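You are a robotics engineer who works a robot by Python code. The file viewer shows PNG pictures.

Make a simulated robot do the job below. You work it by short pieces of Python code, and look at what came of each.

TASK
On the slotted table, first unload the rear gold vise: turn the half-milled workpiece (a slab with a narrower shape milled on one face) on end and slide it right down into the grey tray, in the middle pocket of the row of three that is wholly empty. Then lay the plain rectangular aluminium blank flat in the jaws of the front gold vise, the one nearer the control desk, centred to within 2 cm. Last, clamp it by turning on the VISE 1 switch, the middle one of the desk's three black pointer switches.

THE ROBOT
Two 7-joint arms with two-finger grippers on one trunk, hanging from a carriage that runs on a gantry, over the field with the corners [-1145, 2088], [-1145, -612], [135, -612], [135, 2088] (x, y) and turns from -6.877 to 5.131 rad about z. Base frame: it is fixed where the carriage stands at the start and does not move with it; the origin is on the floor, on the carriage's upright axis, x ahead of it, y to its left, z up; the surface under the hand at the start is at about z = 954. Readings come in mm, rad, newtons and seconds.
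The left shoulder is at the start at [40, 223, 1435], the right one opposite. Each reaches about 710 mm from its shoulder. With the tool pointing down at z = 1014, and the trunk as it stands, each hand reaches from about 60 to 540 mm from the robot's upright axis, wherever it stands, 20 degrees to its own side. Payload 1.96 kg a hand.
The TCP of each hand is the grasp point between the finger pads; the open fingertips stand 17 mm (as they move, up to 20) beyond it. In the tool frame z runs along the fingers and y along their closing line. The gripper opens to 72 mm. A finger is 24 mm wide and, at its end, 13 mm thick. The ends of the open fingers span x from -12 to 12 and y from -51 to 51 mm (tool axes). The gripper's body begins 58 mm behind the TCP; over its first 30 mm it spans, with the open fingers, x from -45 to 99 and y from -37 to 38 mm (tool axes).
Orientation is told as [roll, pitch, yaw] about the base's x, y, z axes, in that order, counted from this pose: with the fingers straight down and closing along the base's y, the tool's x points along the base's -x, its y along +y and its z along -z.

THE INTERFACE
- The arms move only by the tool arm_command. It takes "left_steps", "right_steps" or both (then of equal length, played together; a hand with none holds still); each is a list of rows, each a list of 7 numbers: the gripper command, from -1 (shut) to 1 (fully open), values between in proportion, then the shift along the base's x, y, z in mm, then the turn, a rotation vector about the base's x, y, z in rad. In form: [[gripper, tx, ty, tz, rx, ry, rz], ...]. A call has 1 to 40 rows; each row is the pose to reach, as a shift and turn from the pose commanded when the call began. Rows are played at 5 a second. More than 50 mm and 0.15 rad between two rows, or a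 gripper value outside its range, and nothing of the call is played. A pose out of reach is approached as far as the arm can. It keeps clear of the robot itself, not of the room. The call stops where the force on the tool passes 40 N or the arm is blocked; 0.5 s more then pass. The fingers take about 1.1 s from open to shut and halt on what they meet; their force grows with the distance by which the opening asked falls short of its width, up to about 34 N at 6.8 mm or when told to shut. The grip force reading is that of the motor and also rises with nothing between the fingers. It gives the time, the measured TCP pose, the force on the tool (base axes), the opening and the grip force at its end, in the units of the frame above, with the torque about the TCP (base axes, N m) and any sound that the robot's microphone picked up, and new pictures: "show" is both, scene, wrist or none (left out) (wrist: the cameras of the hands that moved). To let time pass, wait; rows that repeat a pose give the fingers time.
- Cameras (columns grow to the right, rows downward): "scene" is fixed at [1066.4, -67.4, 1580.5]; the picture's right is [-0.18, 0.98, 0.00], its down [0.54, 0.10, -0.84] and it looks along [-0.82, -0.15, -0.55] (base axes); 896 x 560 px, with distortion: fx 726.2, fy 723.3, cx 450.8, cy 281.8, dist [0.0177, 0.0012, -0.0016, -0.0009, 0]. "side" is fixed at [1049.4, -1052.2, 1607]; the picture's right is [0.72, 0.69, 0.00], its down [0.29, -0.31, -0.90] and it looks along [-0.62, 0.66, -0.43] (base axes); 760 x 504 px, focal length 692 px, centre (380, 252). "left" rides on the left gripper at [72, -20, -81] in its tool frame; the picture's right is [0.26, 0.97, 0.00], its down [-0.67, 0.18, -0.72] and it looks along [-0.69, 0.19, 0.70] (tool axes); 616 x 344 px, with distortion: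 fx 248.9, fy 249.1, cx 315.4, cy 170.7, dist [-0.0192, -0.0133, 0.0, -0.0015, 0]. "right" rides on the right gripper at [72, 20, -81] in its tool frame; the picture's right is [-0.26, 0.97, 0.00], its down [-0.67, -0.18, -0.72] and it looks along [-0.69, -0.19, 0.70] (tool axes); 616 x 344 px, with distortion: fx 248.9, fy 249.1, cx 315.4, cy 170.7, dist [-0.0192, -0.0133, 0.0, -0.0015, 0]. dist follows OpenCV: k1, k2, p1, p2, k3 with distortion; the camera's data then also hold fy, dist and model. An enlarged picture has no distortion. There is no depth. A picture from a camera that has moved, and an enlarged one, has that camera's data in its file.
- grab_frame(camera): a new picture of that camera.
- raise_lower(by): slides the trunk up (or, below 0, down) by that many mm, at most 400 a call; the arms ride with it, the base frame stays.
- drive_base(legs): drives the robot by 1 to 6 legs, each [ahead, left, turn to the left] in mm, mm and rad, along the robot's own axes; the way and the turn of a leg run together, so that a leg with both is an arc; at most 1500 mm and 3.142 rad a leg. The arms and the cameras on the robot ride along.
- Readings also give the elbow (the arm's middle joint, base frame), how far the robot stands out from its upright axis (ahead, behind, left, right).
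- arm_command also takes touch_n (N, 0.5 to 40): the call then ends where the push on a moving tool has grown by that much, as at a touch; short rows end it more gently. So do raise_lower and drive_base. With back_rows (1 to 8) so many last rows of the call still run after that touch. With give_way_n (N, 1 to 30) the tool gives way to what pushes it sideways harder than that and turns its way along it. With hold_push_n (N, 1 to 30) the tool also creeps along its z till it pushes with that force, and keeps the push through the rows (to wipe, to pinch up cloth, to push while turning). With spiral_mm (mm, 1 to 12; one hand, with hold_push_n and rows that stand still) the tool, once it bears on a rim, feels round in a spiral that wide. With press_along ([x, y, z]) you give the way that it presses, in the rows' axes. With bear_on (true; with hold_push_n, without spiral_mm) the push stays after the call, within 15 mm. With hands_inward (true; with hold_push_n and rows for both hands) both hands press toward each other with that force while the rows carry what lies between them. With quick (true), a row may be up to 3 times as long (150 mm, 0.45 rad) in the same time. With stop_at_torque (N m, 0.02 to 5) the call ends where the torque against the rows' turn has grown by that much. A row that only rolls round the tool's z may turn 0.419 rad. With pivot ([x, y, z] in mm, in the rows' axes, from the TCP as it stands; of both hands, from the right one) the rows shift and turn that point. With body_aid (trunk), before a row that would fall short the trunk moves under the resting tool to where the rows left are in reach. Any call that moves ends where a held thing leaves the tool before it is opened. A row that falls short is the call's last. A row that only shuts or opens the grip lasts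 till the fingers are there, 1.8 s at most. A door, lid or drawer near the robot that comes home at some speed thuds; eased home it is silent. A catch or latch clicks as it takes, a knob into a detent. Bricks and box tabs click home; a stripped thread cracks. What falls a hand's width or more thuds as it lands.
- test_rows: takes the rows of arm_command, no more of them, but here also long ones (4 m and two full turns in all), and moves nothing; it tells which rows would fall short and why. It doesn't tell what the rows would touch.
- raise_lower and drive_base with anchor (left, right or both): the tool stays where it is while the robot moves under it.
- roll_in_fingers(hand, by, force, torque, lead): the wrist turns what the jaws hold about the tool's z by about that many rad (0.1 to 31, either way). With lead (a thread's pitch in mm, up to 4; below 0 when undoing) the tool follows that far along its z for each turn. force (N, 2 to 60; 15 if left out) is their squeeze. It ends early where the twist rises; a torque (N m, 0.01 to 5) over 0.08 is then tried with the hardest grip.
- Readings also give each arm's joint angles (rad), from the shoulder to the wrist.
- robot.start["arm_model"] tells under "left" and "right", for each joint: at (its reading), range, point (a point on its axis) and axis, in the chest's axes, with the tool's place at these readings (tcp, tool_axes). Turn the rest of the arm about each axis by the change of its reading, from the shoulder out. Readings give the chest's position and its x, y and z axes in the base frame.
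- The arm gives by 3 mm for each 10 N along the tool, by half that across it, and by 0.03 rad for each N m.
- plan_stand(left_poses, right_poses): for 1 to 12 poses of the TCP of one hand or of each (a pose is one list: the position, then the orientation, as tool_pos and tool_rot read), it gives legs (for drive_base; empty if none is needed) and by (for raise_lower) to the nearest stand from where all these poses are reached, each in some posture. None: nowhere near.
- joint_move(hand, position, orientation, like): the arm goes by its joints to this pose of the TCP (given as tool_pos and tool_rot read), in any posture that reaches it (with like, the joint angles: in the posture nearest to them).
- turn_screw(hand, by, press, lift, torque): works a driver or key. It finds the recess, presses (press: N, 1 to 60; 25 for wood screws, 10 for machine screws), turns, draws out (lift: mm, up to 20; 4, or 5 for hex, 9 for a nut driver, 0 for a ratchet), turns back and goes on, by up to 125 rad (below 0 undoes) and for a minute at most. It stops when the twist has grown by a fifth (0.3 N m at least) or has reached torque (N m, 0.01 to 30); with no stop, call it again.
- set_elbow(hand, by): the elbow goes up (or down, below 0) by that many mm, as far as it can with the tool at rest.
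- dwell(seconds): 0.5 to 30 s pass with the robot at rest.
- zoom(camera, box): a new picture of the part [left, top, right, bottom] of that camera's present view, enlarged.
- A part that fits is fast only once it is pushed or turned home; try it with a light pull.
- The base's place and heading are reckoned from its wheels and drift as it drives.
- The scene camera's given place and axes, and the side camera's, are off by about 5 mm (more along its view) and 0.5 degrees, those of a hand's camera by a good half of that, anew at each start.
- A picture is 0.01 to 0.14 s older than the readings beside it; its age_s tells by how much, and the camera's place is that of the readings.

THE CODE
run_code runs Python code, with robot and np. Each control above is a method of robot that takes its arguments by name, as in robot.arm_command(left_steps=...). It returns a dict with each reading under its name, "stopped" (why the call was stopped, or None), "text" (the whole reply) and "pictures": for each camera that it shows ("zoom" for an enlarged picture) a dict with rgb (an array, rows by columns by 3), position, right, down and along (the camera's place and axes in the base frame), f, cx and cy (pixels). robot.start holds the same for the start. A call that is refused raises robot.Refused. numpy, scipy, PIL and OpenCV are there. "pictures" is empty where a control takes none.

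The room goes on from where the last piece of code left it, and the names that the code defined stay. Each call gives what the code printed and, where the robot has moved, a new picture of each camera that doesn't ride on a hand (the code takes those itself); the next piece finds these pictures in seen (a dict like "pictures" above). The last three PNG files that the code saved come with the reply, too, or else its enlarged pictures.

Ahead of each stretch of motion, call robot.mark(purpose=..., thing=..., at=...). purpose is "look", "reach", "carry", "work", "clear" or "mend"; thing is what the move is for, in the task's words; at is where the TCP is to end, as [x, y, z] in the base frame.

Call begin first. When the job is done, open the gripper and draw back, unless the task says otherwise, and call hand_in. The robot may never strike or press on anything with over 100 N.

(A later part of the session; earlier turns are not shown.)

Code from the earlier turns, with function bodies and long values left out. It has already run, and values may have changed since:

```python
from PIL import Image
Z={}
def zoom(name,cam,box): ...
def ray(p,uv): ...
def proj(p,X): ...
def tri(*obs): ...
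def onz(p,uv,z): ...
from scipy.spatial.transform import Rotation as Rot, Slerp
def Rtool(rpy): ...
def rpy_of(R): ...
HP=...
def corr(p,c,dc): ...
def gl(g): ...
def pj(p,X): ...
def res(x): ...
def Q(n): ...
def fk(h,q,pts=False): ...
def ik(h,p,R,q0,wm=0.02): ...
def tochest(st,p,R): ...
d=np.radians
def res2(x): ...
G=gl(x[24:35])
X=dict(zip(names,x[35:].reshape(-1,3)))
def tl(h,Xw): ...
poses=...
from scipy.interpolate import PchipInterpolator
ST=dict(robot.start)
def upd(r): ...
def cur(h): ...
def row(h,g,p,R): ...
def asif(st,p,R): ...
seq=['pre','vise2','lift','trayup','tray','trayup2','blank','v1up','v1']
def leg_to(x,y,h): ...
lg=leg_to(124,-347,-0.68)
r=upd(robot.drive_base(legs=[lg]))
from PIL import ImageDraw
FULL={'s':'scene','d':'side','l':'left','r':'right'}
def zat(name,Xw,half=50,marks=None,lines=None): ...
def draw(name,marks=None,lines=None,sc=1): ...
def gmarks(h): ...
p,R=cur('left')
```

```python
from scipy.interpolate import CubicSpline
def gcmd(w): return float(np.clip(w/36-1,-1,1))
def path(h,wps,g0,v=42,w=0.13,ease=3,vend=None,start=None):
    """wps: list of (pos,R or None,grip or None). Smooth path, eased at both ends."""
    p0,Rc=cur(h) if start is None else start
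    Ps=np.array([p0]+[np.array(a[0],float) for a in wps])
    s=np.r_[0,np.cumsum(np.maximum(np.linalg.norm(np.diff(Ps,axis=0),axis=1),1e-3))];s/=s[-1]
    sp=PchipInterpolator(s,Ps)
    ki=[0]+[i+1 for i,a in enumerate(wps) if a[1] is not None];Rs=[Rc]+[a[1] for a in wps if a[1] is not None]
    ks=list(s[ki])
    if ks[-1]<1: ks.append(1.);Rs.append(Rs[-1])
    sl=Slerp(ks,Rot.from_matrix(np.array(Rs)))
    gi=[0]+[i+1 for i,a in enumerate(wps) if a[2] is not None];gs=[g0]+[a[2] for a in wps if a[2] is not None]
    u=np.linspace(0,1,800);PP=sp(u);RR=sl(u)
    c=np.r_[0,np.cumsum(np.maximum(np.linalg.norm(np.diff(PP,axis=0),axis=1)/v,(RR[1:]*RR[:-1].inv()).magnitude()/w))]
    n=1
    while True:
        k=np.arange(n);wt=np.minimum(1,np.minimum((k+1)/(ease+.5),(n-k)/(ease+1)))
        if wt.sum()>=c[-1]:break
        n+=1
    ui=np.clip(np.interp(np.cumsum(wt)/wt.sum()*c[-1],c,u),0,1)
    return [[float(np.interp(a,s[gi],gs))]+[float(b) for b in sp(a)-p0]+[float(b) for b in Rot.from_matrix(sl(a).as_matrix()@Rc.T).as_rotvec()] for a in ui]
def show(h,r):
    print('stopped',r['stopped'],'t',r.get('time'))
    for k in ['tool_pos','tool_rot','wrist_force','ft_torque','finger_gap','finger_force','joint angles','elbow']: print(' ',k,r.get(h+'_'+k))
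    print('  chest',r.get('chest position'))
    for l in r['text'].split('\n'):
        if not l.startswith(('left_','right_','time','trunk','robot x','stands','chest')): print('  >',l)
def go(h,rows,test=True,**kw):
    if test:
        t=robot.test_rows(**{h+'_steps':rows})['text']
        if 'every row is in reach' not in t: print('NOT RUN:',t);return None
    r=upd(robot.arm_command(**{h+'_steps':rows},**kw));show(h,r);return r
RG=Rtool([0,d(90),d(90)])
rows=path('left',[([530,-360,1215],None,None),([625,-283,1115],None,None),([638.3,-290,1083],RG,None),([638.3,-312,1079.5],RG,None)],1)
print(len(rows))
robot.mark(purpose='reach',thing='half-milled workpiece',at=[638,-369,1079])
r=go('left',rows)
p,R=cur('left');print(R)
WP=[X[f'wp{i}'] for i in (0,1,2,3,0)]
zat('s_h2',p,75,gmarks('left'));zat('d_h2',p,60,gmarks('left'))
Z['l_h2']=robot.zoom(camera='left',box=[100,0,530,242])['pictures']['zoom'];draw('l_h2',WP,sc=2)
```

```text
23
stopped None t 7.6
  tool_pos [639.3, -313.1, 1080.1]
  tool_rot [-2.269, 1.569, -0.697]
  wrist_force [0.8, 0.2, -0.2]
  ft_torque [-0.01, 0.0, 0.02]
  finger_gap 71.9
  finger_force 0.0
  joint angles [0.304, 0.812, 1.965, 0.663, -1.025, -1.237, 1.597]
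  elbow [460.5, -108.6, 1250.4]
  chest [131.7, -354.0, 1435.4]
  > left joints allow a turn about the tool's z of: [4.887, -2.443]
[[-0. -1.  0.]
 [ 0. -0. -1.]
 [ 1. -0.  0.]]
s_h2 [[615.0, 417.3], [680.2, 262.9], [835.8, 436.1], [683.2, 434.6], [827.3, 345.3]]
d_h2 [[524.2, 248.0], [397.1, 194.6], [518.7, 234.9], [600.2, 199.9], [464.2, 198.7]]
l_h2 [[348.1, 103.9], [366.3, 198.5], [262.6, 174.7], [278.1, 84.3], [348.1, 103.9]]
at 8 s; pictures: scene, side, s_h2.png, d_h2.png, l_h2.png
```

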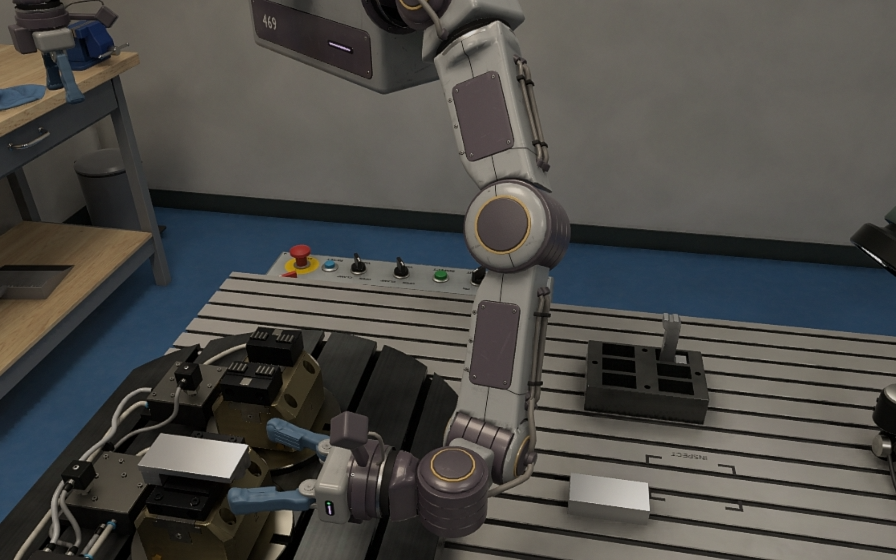

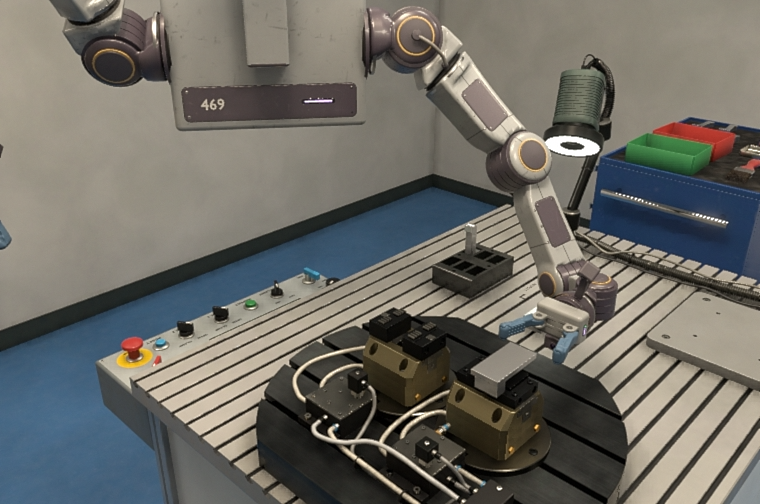

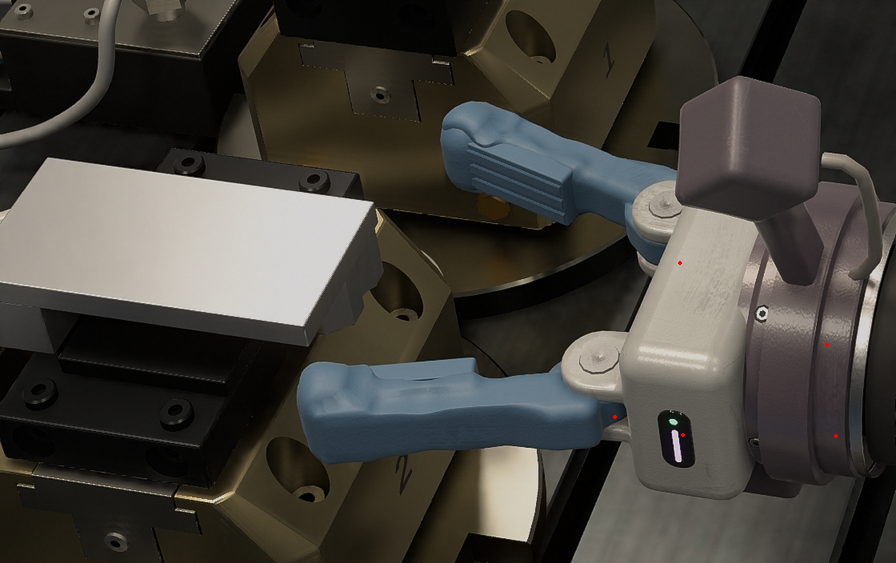

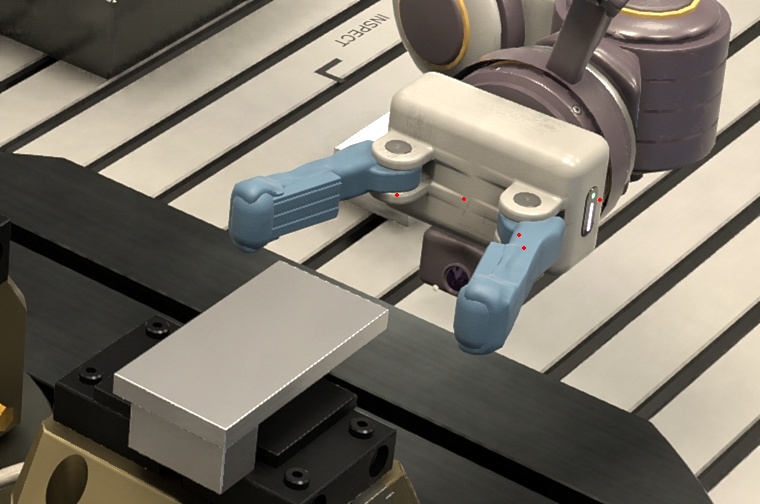

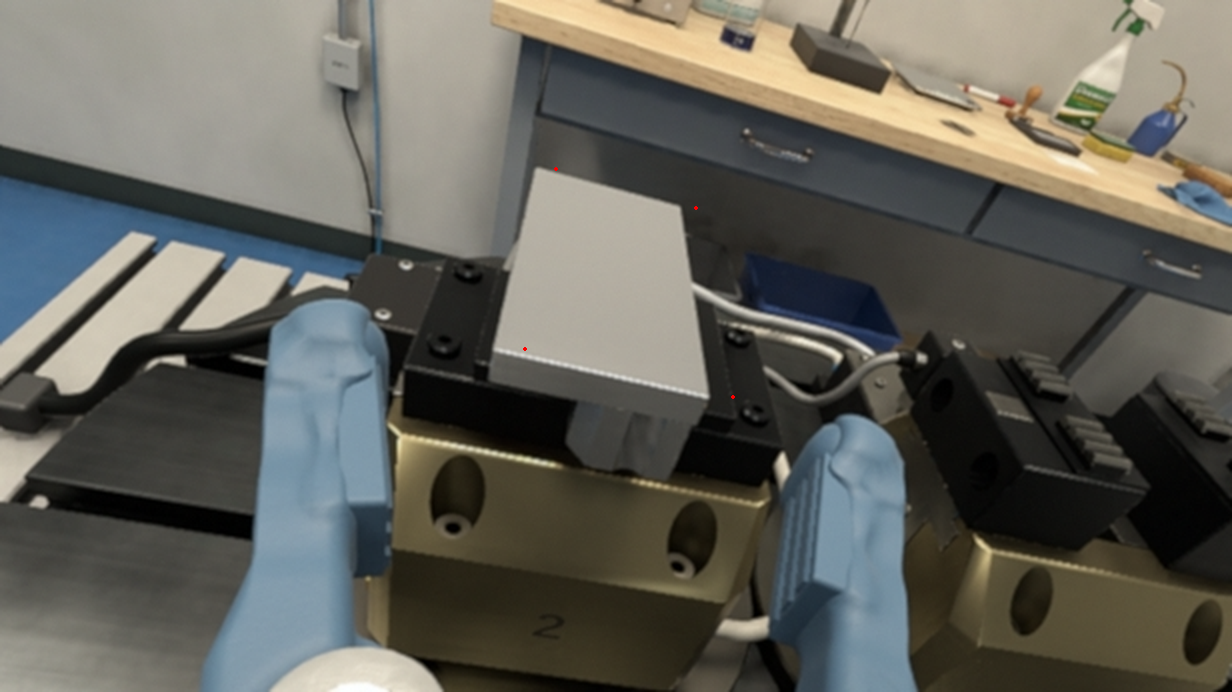

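```python
HP['L2']=cur('left')
for n,a,b in [('pm top',(599,357),(527,199)),('pp top',(665,204),(398,147)),('led',(673,422),(594,195)),('screw',(762,314),(576,110))]:
    Xw,e=tri((Q('s_h2'),a),(Q('d_h2'),b));print(n,Xw,tl('L2',Xw),np.round(e,2))
for a,b in [((48,157),(113,374)),((373,202),(281,260)),((304,328),(389,310)),((174,411),(361,427))]:
    print(tri((Q('s_h2'),a),(Q('d_h2'),b)))
for uv in [(681,208),(709,400),(493,350),(535,168)]:
    print(onz(Z['l_h2'],np.array(uv)/2,1081.5),onz(Q('l_h2'),np.array(uv)/2,1081.5))
print('pad',[tri((Q('s_h2'),a),(Q('d_h2'),b))[0] for a,b in [((467,146),(275,196)),((566,222),(338,213))]])
print(tl('L2',Z['l_h2']['position']))
```

```text
pm top [ 663.51 -264.43 1090.75] [ 10.67 -24.28 -48.63] [0. 0.]
pp top [ 613.82 -264.8  1090.61] [ 10.6   25.41 -48.32] [0.03 0.03]
led [ 676.58 -242.37 1088.11] [  8.04 -37.38 -70.67] [0.04 0.04]
screw [ 657.83 -225.37 1106.58] [ 26.56 -18.67 -87.68] [0.06 0.06]
(array([ 617.11, -431.09, 1081.52]), [np.float64(0.04689595099517), np.float64(0.04689595099525013)])
(array([ 618.19, -341.38, 1082.06]), [np.float64(0.05341479007554638), np.float64(0.05341479007569331)])
(array([ 659.45, -341.29, 1081.45]), [np.float64(0.11416004053709711), np.float64(0.11416004053697851)])
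(array([ 671.84, -373.39, 1059.27]), [np.float64(0.17293717640619696), np.float64(0.17293717640619022)])
[ 621.75 -417.75 1081.5 ] [ 622.34 -427.68 1081.5 ]
[ 622.38 -332.71 1081.5 ] [ 622.87 -338.5  1081.5 ]
[ 662.82 -333.31 1081.5 ] [ 665.03 -339.11 1081.5 ]
[ 662.33 -417.57 1081.5 ] [ 664.76 -427.53 1081.5 ]
pad [array([ 601.94, -321.41, 1090.18]), array([ 610.05, -293.86, 1075.29])]
[ 72.66 -20.9  -80.89]
at 8 s; pictures: none, as the robot has not moved
```

```python
OFF=np.array([-0.7,1.8,1.2])
tgt=np.array([638.4,-372,1078.8])-OFF
robot.mark(purpose='reach',thing='half-milled workpiece',at=[float(a) for a in tgt])
rows=path('left',[(tgt,RG,gcmd(54))],1,v=18,ease=2)
rows.append([-1.0]+rows[-1][1:])
print(len(rows))
r=go('left',rows)
p,R=cur('left');HP['L3']=(p,R);print(Rot.from_matrix(R@RG.T).as_rotvec()*1000)
zat('s_h3',p,55);zat('d_h3',p,45)
Z['l_h3']=robot.zoom(camera='left',box=[100,0,530,242])['pictures']['zoom'];draw('l_h3',sc=2)
```

```text
7
stopped None t 10.0
  tool_pos [639.5, -372.8, 1079.3]
  tool_rot [-0.011, 1.57, 1.563]
  wrist_force [-0.4, 0.8, -0.8]
  ft_torque [-0.04, 0.02, 0.03]
  finger_gap 41.9
  finger_force 32.3
  joint angles [0.464, 0.757, 1.691, 0.691, -1.045, -1.021, 1.595]
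  elbow [472.3, -137.0, 1252.8]
  chest [131.7, -354.0, 1435.5]
  > left joints allow a turn about the tool's z of: [4.887, -2.618]
[ 0.8  -0.01  3.2 ]
at 10 s; pictures: scene, side, s_h3.png, d_h3.png, l_h3.png
```

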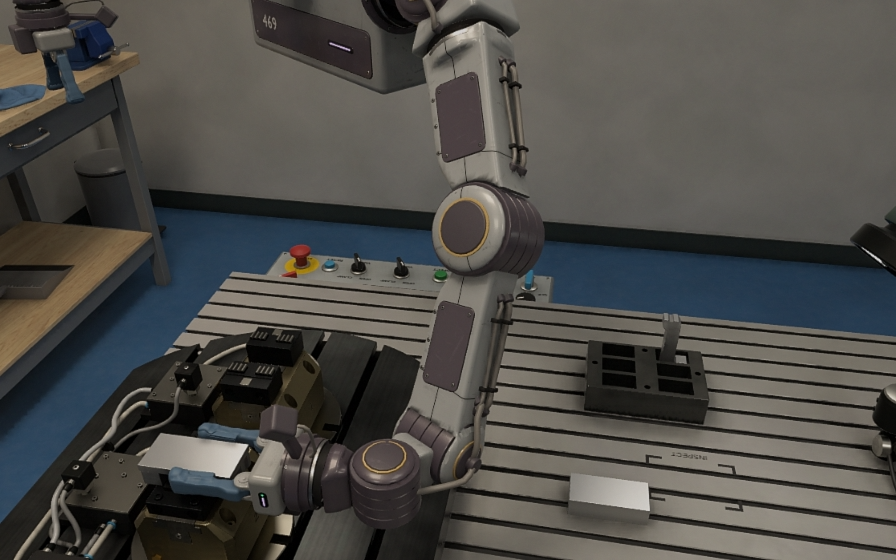

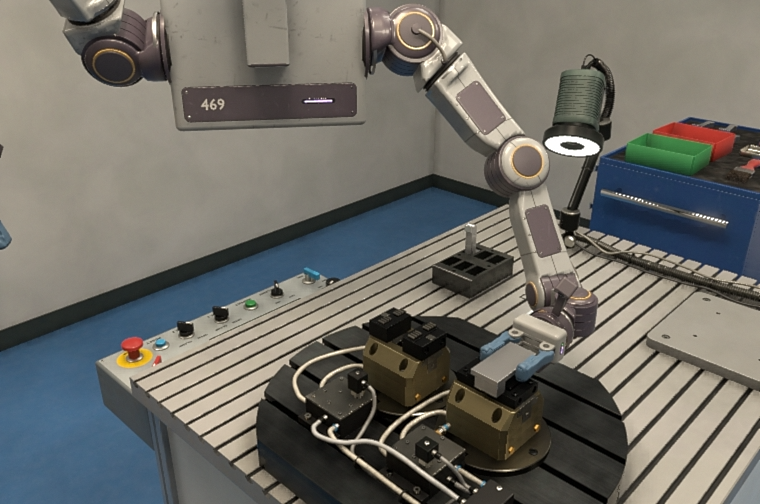

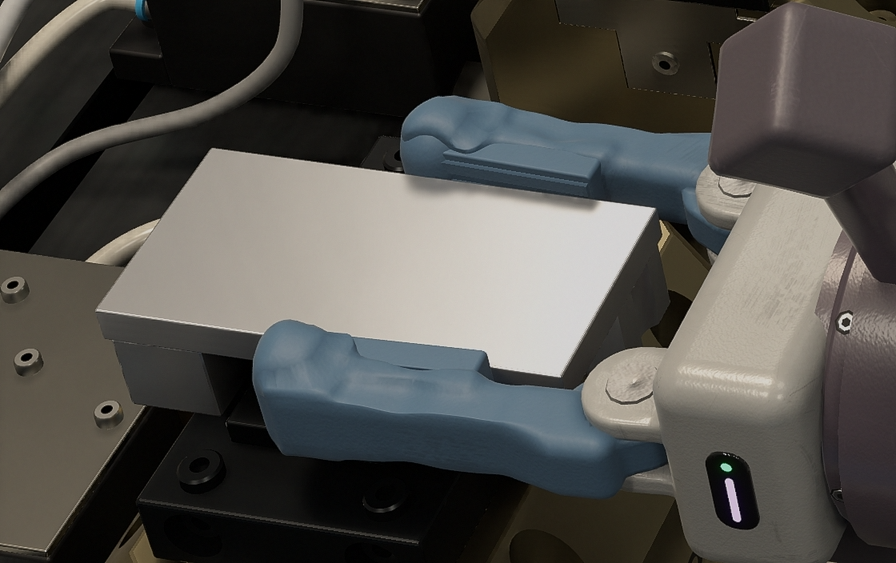

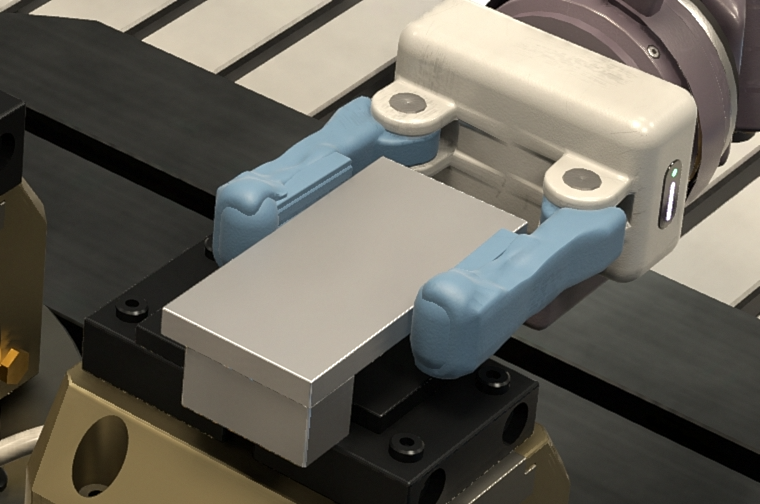

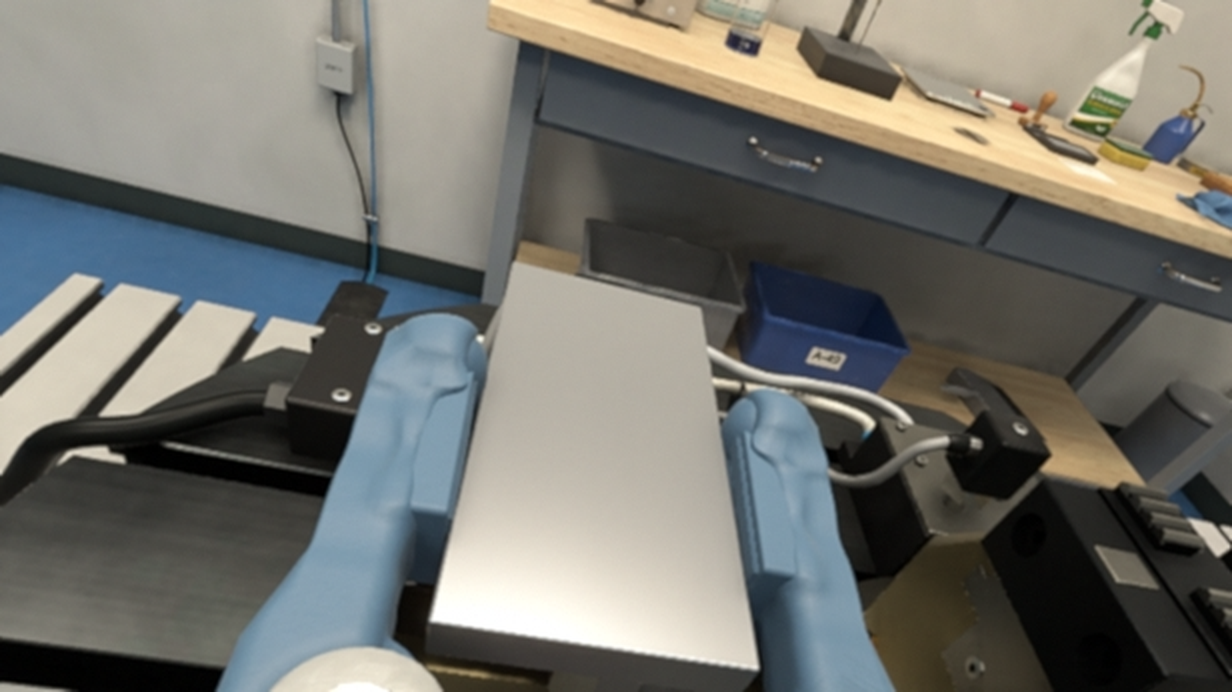

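```python
RT=Rtool([0,0,0])
p,R=cur('left')
hov=np.array([254.0,24.4,1017])-OFF
rows=path('left',[(p+[0,0,24],R,None),(p+[-12,25,58],None,None),([500,-170,1135],None,None),([300,5,1070],None,None),(hov+[0,0,15],RT,None),(hov,RT,None)],-1,v=38,w=0.12,ease=4)
print(len(rows));print(np.array(rows)[:5])
robot.mark(purpose='carry',thing='half-milled workpiece',at=[254.7,22.6,982])
r=go('left',rows)
p,R=cur('left');HP['L4']=(p,R)
zat('s_h4',[265,24,985],60);zat('d_h4',[265,24,985],42)
Z['l_h4']=robot.zoom(camera='left',box=[100,0,530,242])['pictures']['zoom'];draw('l_h4',sc=2)
```

```text
23
[[ -1.     0.     0.     8.16  -0.    -0.    -0.  ]
 [ -1.    -0.     0.    24.39   0.    -0.    -0.  ]
 [ -1.    -4.01   8.75  45.56   0.04  -0.04  -0.04]
 [ -1.   -14.4   29.41  58.     0.1   -0.1   -0.1 ]
 [ -1.   -28.49  53.44  57.91   0.17  -0.17  -0.17]]
stopped None t 15.1
  tool_pos [253.9, 22.4, 1014.4]
  tool_rot [0.007, 0.002, 0.001]
  wrist_force [-0.4, 0.3, -0.8]
  ft_torque [0.02, -0.01, -0.04]
  finger_gap 41.9
  finger_force 32.1
  joint angles [1.292, 2.318, 0.072, 1.99, -0.136, 0.234, -1.696]
  elbow [277.7, 60.9, 1454.3]
  chest [131.7, -354.0, 1435.8]
  > left joints allow a turn about the tool's z of: [1.571, -4.712]
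at 15 s; pictures: scene, side, s_h4.png, d_h4.png, l_h4.png
```

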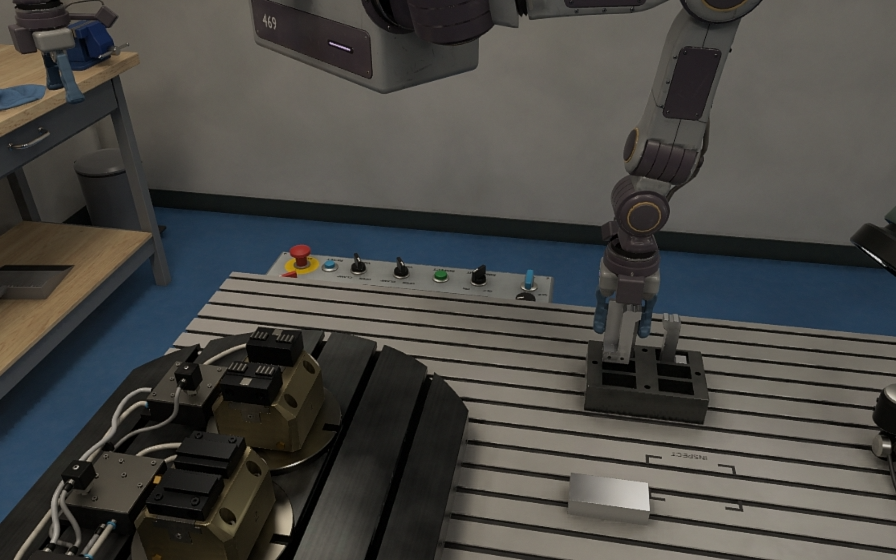

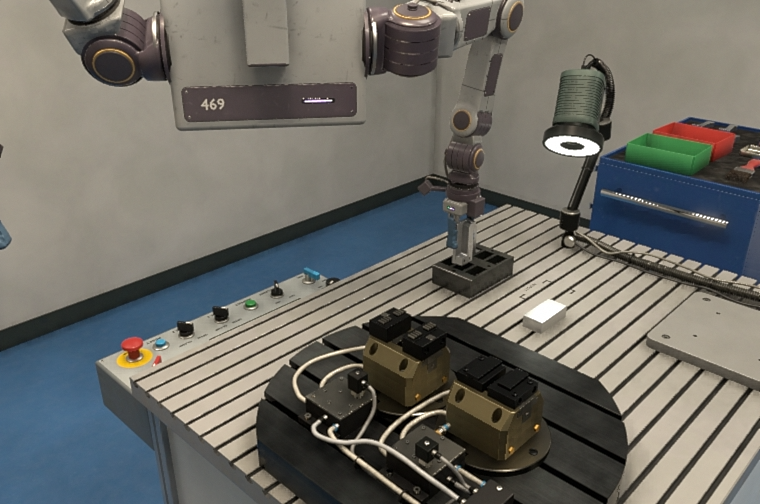

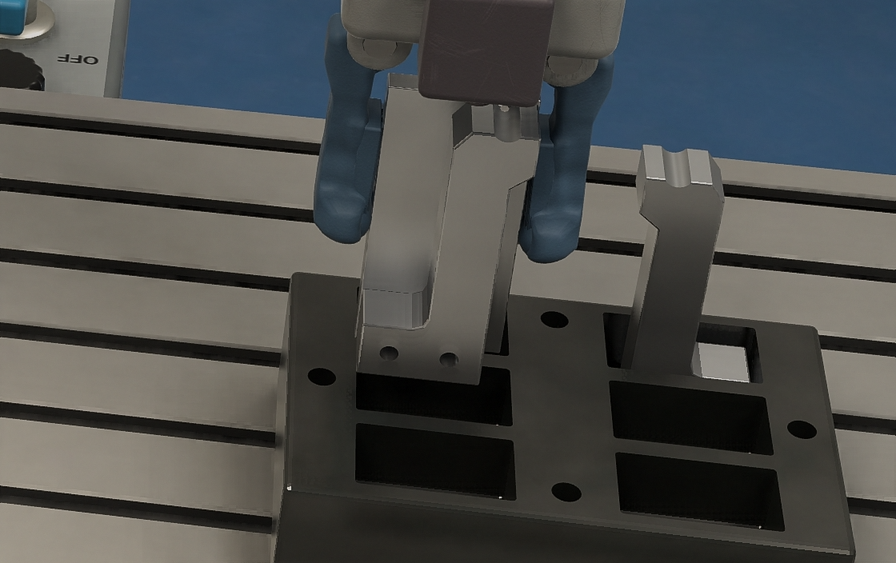

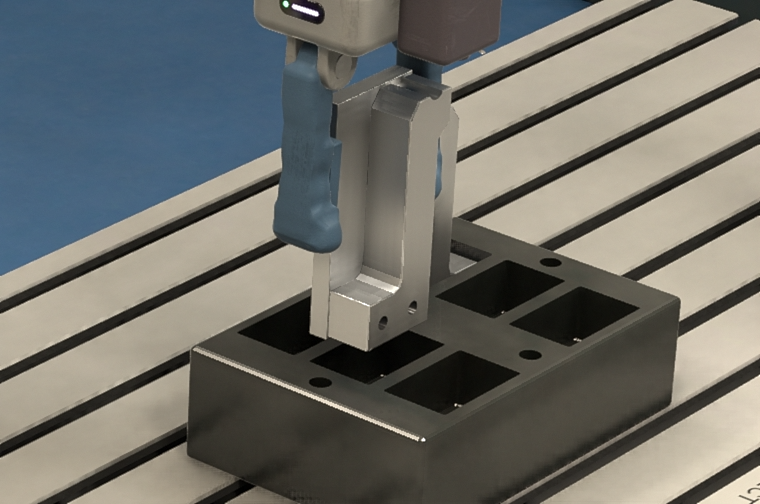

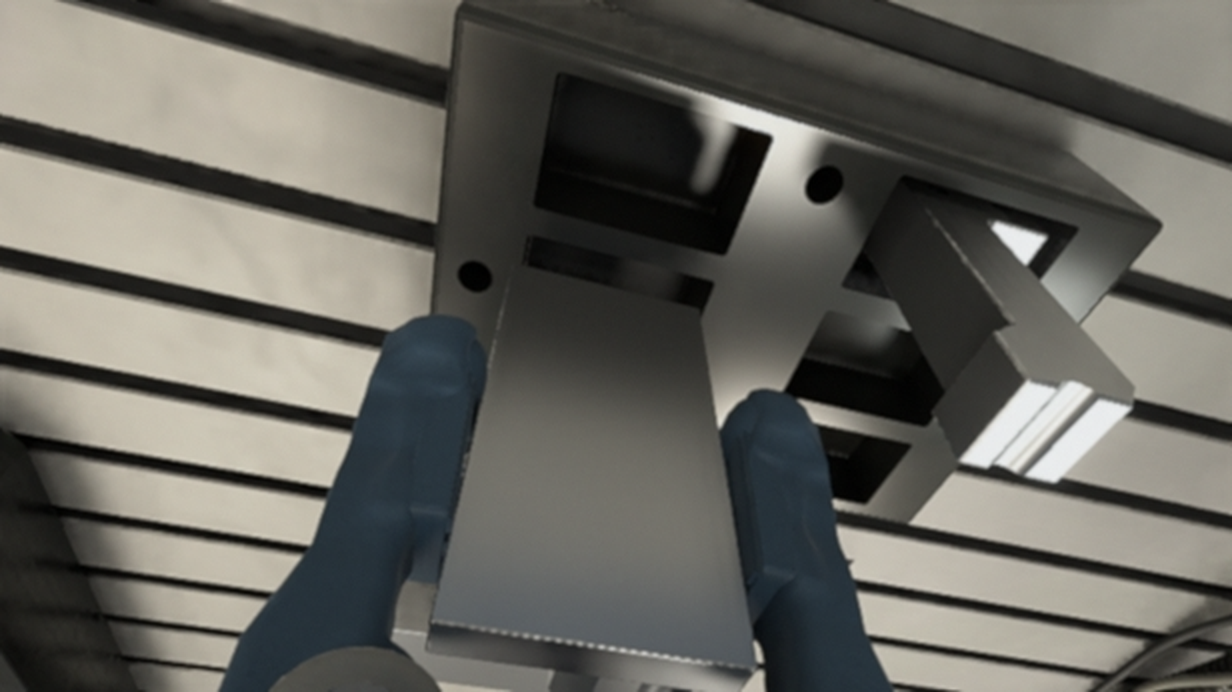

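```python
for n,a,b in [('hole1',(389,353),(383,322.5)),('hole2',(449,359),(412.5,307.5)),('low+x-y',(361,372),(369,351)),('low+x+y',(479,385),(427,320)),('slab top',(390,87),(337,104)),('trayhole6',(321.5,376.5),(320,382)),('trayhole9',(566.5,492),(530,355)),('trayhole8',(801.5,429.5),(550,262))]:
    Xw,e=tri((Q('s_h4'),a),(Q('d_h4'),b));print(n,Xw,tl('L4',Xw),np.round(e,2))
zat('s_h5',[265,24,955],30);zat('d_h5',[265,24,955],22)
Z['l_h5']=robot.zoom(camera='left',box=[230,10,430,122])['pictures']['zoom']
for n in ['s_h5','d_h5','l_h5']:
    a=(255*(Z[n]['rgb']/255.)**0.55).astype(np.uint8);im=Image.fromarray(a)
    if n[0]=='l': im=im.resize((im.width*2,im.height*2),Image.LANCZOS)
    im.save(n+'.png')
```

```text
hole1 [277.75   9.05 967.02] [-23.93 -13.7   47.24] [0.01 0.01]
hole2 [277.66  26.03 966.97] [-23.86   3.28  47.41] [0.1 0.1]
low+x-y [277.53   1.99 958.58] [-23.72 -20.82  55.63] [0.19 0.19]
low+x+y [277.48  35.56 958.61] [-23.7   12.75  55.83] [0.05 0.05]
slab top [ 259.25    0.4  1046.69] [ -5.26 -21.78 -32.46] [0.17 0.17]
trayhole6 [264.77  -8.1  945.47] [-10.98 -30.99  68.7 ] [0.01 0.01]
trayhole9 [304.84  60.82 945.28] [-51.12  37.89  69.29] [0.09 0.09]
trayhole8 [264.98 129.17 945.29] [-11.33 106.27  69.84] [0.05 0.05]
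at 15 s; pictures: s_h5.png, d_h5.png, l_h5.png
```

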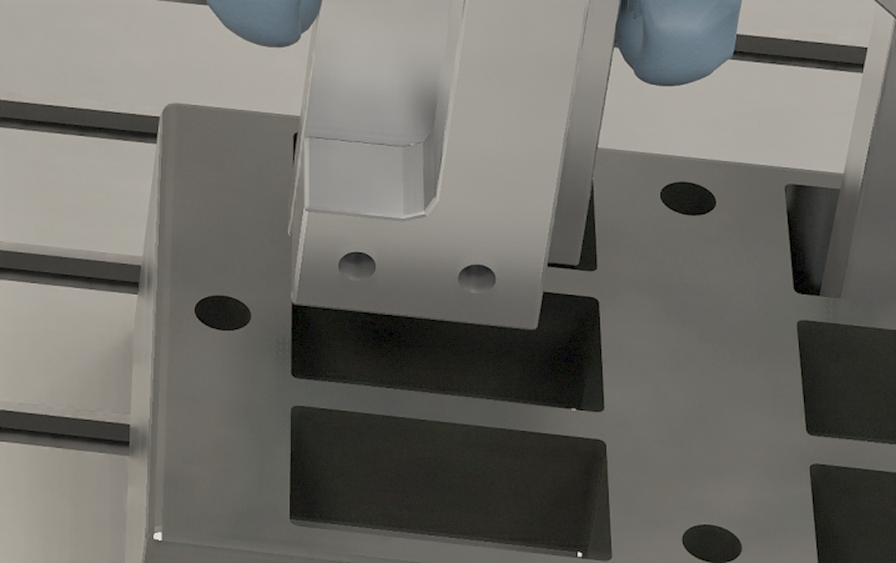

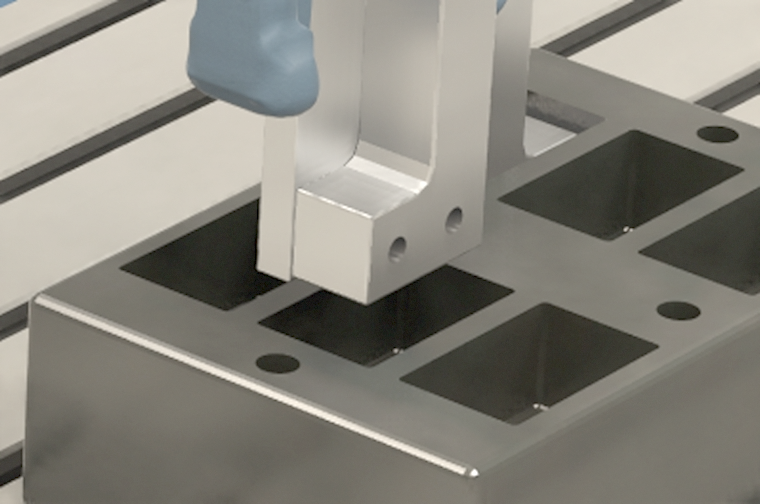

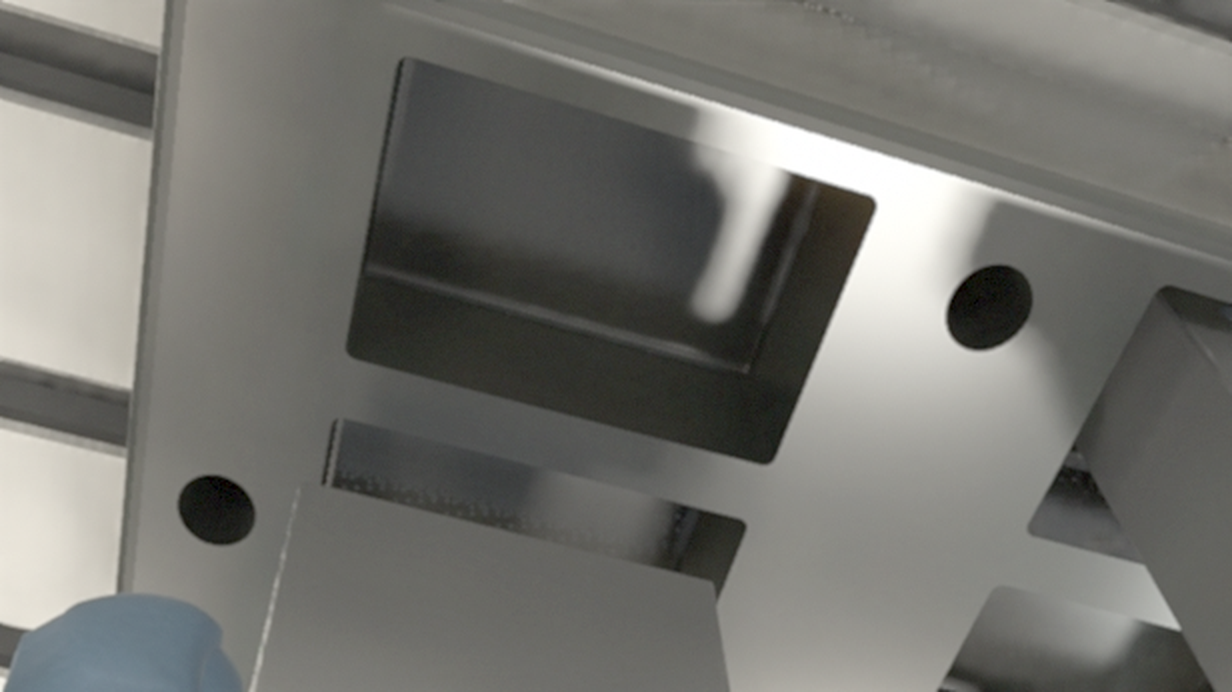

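```python
print('shape corner',tri((Q('s_h5'),(296,304)),(Q('d_h5'),(367,305))),tri((Q('s_h5'),(537,329.5)),(Q('d_h5'),(481,244))))
zb=958.0
print('slab s',onz(Q('s_h5'),(580,265.5),zb),onz(Q('s_h5'),(288,236),zb))
print('slab d',onz(Q('d_h5'),(257,269),zb),onz(Q('d_h5'),(290,281),zb))
print('pocket s',[onz(Q('s_h5'),uv,945.35) for uv in [(599,297.5),(604.5,411.5),(291,376.5)]])
print('pocket d',[onz(Q('d_h5'),uv,945.35) for uv in [(256,322),(367,366.5),(516,291)]])
print('floor',tri((Q('s_h5'),(575,409)),(Q('d_h5'),(396,351))))
# hand camera: fit its place on tray features, then read the slab's lower corners
pts=[((217,510),X['tray6']),((989,307),X['tray7'])]
for uv,Xw in pts: print(onz(Z['l_h5'],np.array(uv)/2,945.35-2)-Xw)
print([onz(Z['l_h5'],np.array(uv)/2,945.35-2) for uv in [(333,417),(748,520)]],[onz(Z['l_h5'],np.array(uv)/2,zb-2) for uv in [(300,481),(714,581)]])
```

```text
shape corner (array([277.36,   1.3 , 958.32]), [np.float64(0.04647051030795601), np.float64(0.046470510307839656)]) (array([277.47,  35.58, 958.59]), [np.float64(0.03643613704975957), np.float64(0.03643613704962568)])
slab s [260.71  42.25 958.  ] [261.07   0.13 958.  ]
slab d [253.39  -0.52 958.  ] [260.84  -0.22 958.  ]
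pocket s [array([251.58,  46.94, 945.35]), array([278.1 ,  46.84, 945.35]), array([277.93,   2.  , 945.35])]
pocket d [array([251.53,   2.5 , 945.35]), array([277.46,   2.34, 945.35]), array([278.39,  46.44, 945.35])]
floor (array([251.89,  46.22, 923.77]), [np.float64(0.22742733647718094), np.float64(0.22742733647719587)])
[ 4.99  1.7  -2.06]
[ 3.25  3.61 -2.15]
[array([256.18,   3.99, 943.35]), array([255.95,  49.71, 943.35])] [array([257.33,   1.96, 956.  ]), array([257.22,  44.94, 956.  ])]
at 15 s; pictures: none, as the robot has not moved
```

```python
robot.mark(purpose='carry',thing='half-milled workpiece',at=[253.7,25.8,980])
rows=[[-1,-.15,2.2,-2,0,0,0],[-1,-.25,3.35,-5,0,0,0]]+[[-1,-.25,3.35,-z,0,0,0] for z in (9,13,17,21,25,29,32,34,35.5,37,38.5)]
r=go('left',rows,touch_n=6)
p,R=cur('left');HP['L5']=(p,R)
zat('s_h6',[265,35,975],50);zat('d_h6',[265,35,975],36)
```

```text
stopped stopped in row 13 (left hand): the force on the tool changed by as much as was asked; the commanded pose now lies on the row's line, as far along as the tool got t 18.3
  tool_pos [254.2, 25.2, 980.2]
  tool_rot [0.004, 0.001, 0.0]
  wrist_force [0.2, -0.4, -0.2]
  ft_torque [-0.08, 0.0, 0.01]
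  finger_gap 41.9
  finger_force 32.6
  joint angles [1.463, 2.295, -0.058, 1.864, -0.141, 0.222, -1.674]
  elbow [280.5, 58.2, 1426.2]
  chest [132.9, -353.0, 1431.0]
  > left joints allow a turn about the tool's z of: [1.571, -4.712]
  > stopped in row 13 (left hand): the force on the tool changed by as much as was asked; the commanded pose now lies on the row's line, as far along as the tool got
at 18 s; pictures: scene, side, s_h6.png, d_h6.png
```

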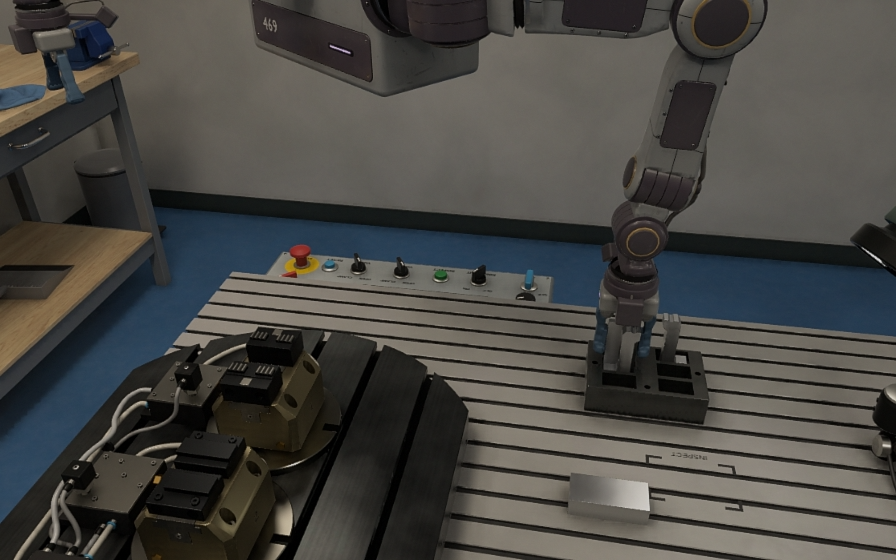

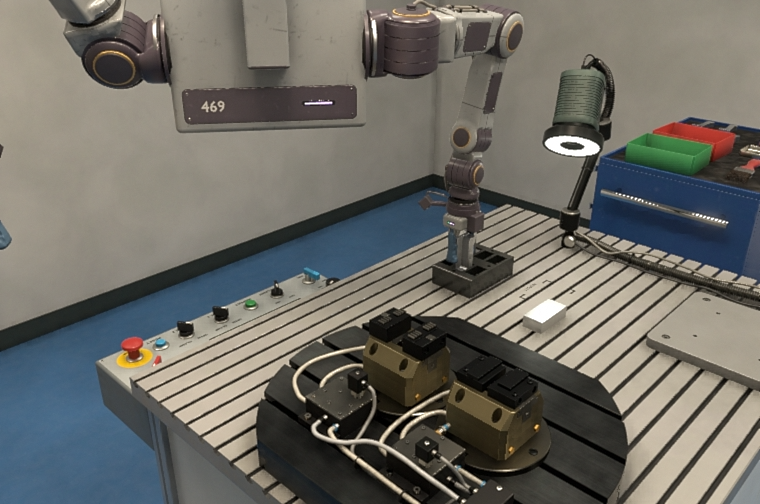

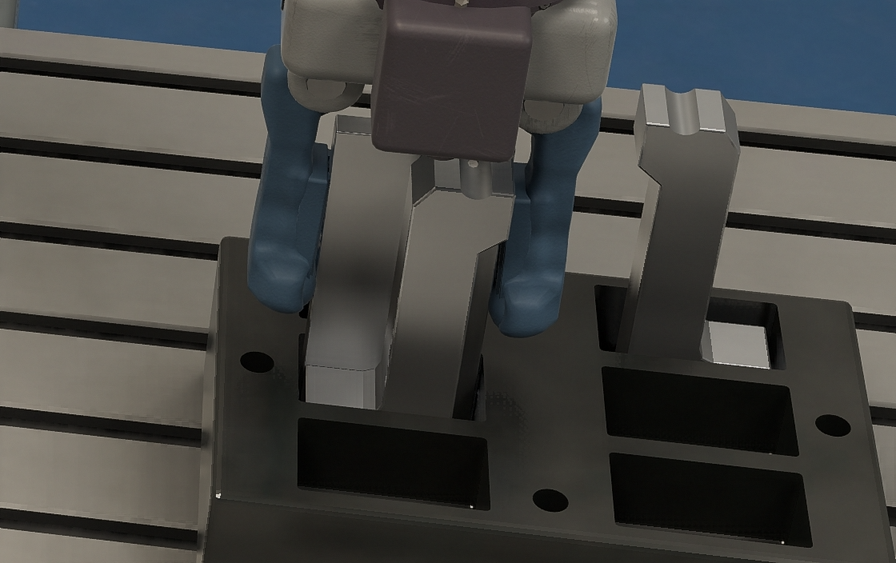

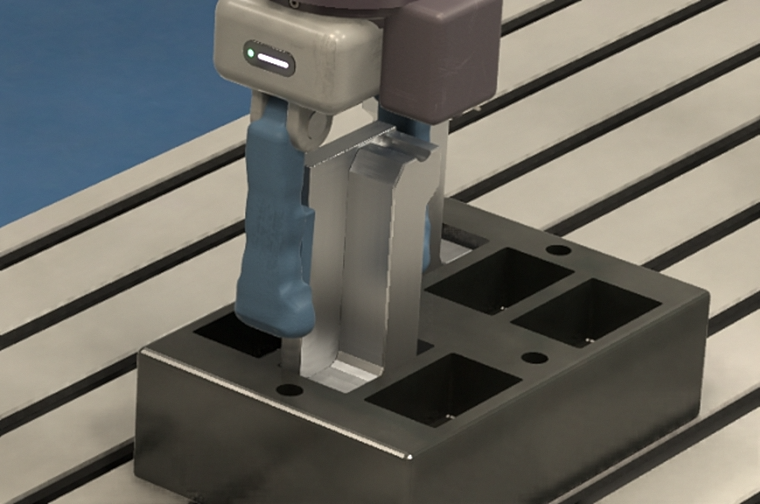

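```python
p,R=cur('left')
RB=Rtool([0,0,d(90)])
g=gcmd(53)
robot.mark(purpose='clear',thing='half-milled workpiece',at=[float(a) for a in p+[0,0,68]])
rows=[[g,0,0,0,0,0,0]]+[[g,0,0,z,0,0,0] for z in (8,24,46,68)]
r=go('left',rows)
if r and r['stopped'] is None:
    bl=np.array([474.9,12.7,929.0]);OFF=np.array([0,-0.5,2.5])
    robot.mark(purpose='reach',thing='aluminium blank',at=[float(a) for a in bl-OFF])
    rows=path('left',[([310,22,1058],None,None),([440,14,1020],None,1),(bl-OFF+[0,0,48],RB,1),(bl-OFF+[0,0,28],RB,1)],g,v=40,w=0.135,ease=2)
    print(len(rows))
    r=go('left',rows)
    p,R=cur('left');HP['L6']=(p,R)
    zat('s_h7',[475,13,965],70,gmarks('left'));zat('d_h7',[475,13,965],48,gmarks('left'))
    Z['l_h7']=robot.zoom(camera='left',box=[100,0,530,242])['pictures']['zoom'];draw('l_h7',sc=2)
```

```text
stopped None t 20.3
  tool_pos [256.0, 25.7, 1046.4]
  tool_rot [0.006, 0.001, 0.0]
  wrist_force [0.6, -0.8, -0.6]
  ft_torque [-0.01, -0.01, 0.01]
  finger_gap 52.7
  finger_force 0.1
  joint angles [1.061, 2.25, 0.154, 2.096, -0.246, 0.204, -1.656]
  elbow [301.8, 56.2, 1487.8]
  chest [131.7, -354.1, 1433.1]
  > left joints allow a turn about the tool's z of: [1.571, -4.712]
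14
stopped None t 23.5
  tool_pos [472.8, 13.9, 957.0]
  tool_rot [0.0, -0.002, 1.574]
  wrist_force [-0.9, -0.4, -0.4]
  ft_torque [-0.03, 0.02, 0.01]
  finger_gap 70.1
  finger_force 0.0
  joint angles [1.244, 1.543, 0.318, 1.604, -0.007, 0.044, 0.688]
  elbow [461.3, -1.8, 1401.1]
  chest [131.6, -354.0, 1433.1]
  > left joints allow a turn about the tool's z of: [6.283, -2.269]
s_h7 [[508.4, 239.8], [503.3, 109.5], [630.1, 59.9], [462.5, 209.5], [584.1, 25.7]]
d_h7 [[464.6, 162.5], [344.4, 119.5], [455.8, 4.5], [485.4, 131.7], [392.6, 14.5]]
at 24 s; pictures: scene, side, s_h7.png, d_h7.png, l_h7.png
```

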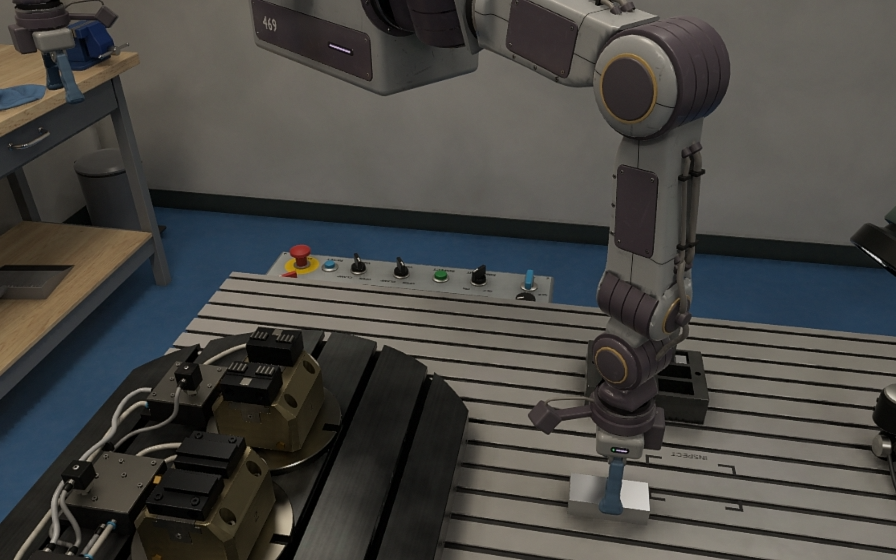

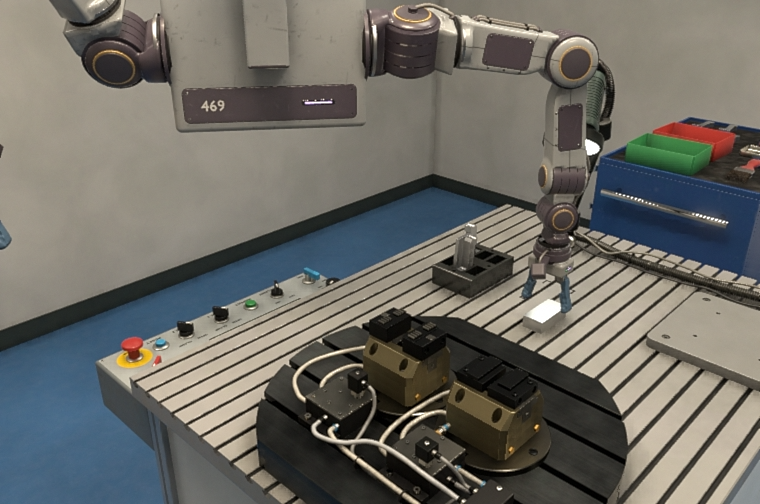

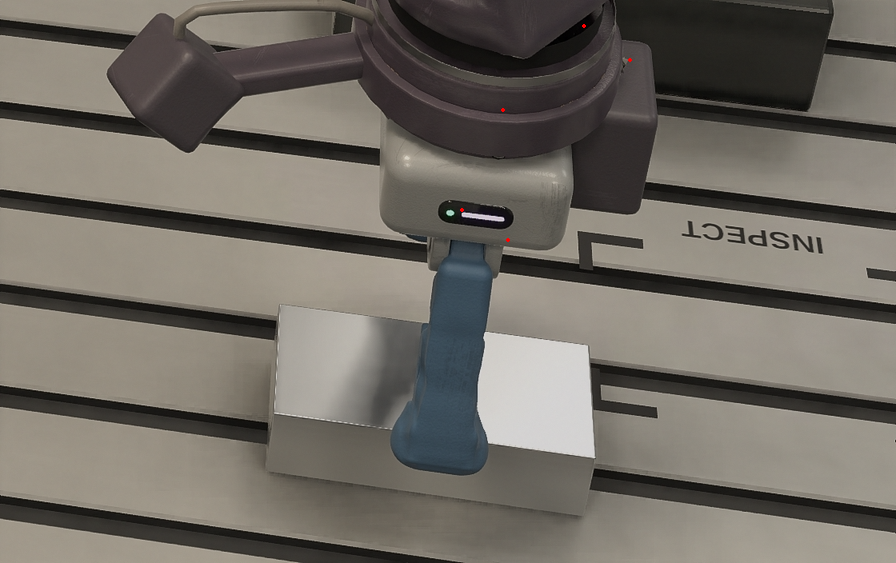

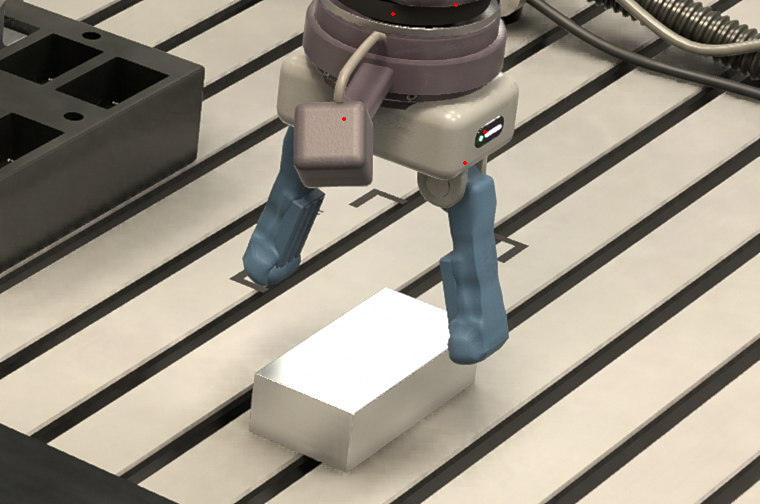

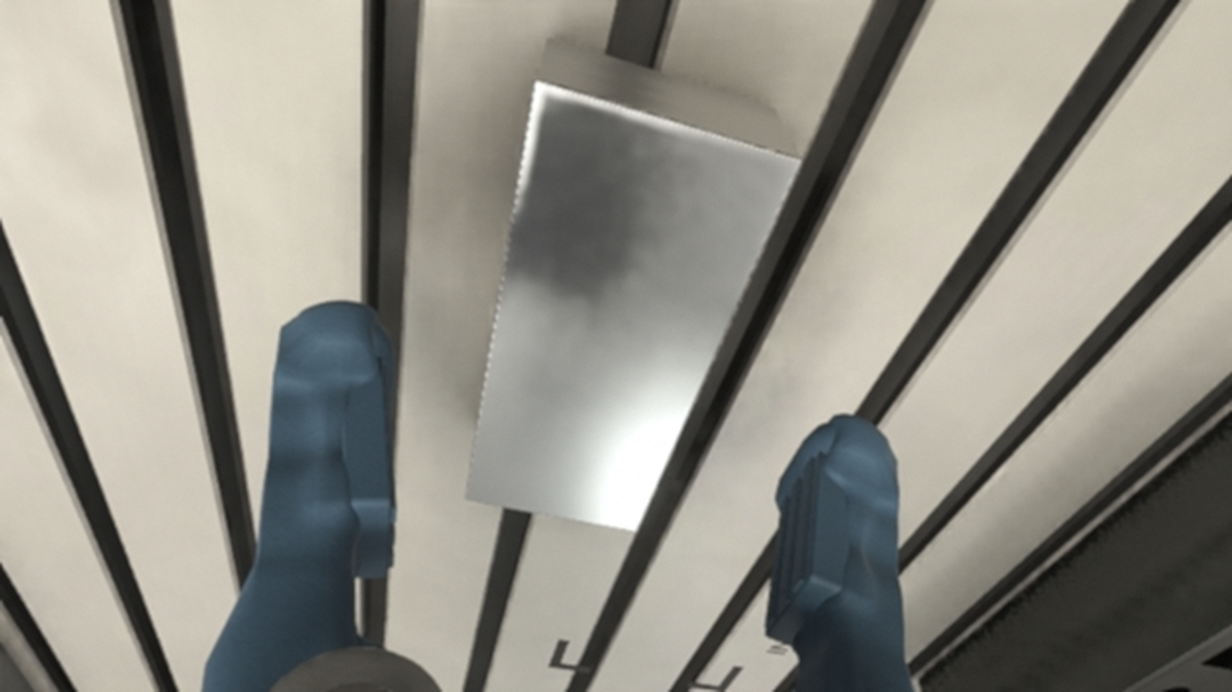

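```python
for n,a,b in [('led',(450,213),(481,138.5)),('tip outer mid',(438,467),(494,346))]:
    Xw,e=tri((Q('s_h7'),a),(Q('d_h7'),b));print(n,Xw,tl('L6',Xw),np.round(e,2))
def ony(p,uv,y):
    o,dd=ray(p,uv);return o+dd*(y-o[1])/dd[1]
led=tri((Q('s_h7'),(450,213)),(Q('d_h7'),(481,138.5)))[0]
yc=led[1]+7
print('pivot',ony(Q('d_h7'),(436,185),yc-9.7))
print('tips',ony(Q('d_h7'),(468,364),yc-6),ony(Q('d_h7'),(265,286),yc-6))
print('true tcp',led-HP['L6'][1]@np.array([7.0,-38,-72.5]),HP['L6'][0])
zat('d_t1',[265,45,965],36)
```

```text
led [ 511.6     5.29 1028.59] [  8.59 -38.77 -71.61] [0.03 0.03]
tip outer mid [524.32  11.5  946.97] [  2.58 -51.51  10.02] [0.26 0.26]
pivot [ 498.21    2.59 1006.31]
tips [517.7    6.29 939.25] [432.16   6.29 938.07]
true tcp [473.58  12.31 956.11] [472.8  13.9 957. ]
at 24 s; pictures: d_t1.png
```

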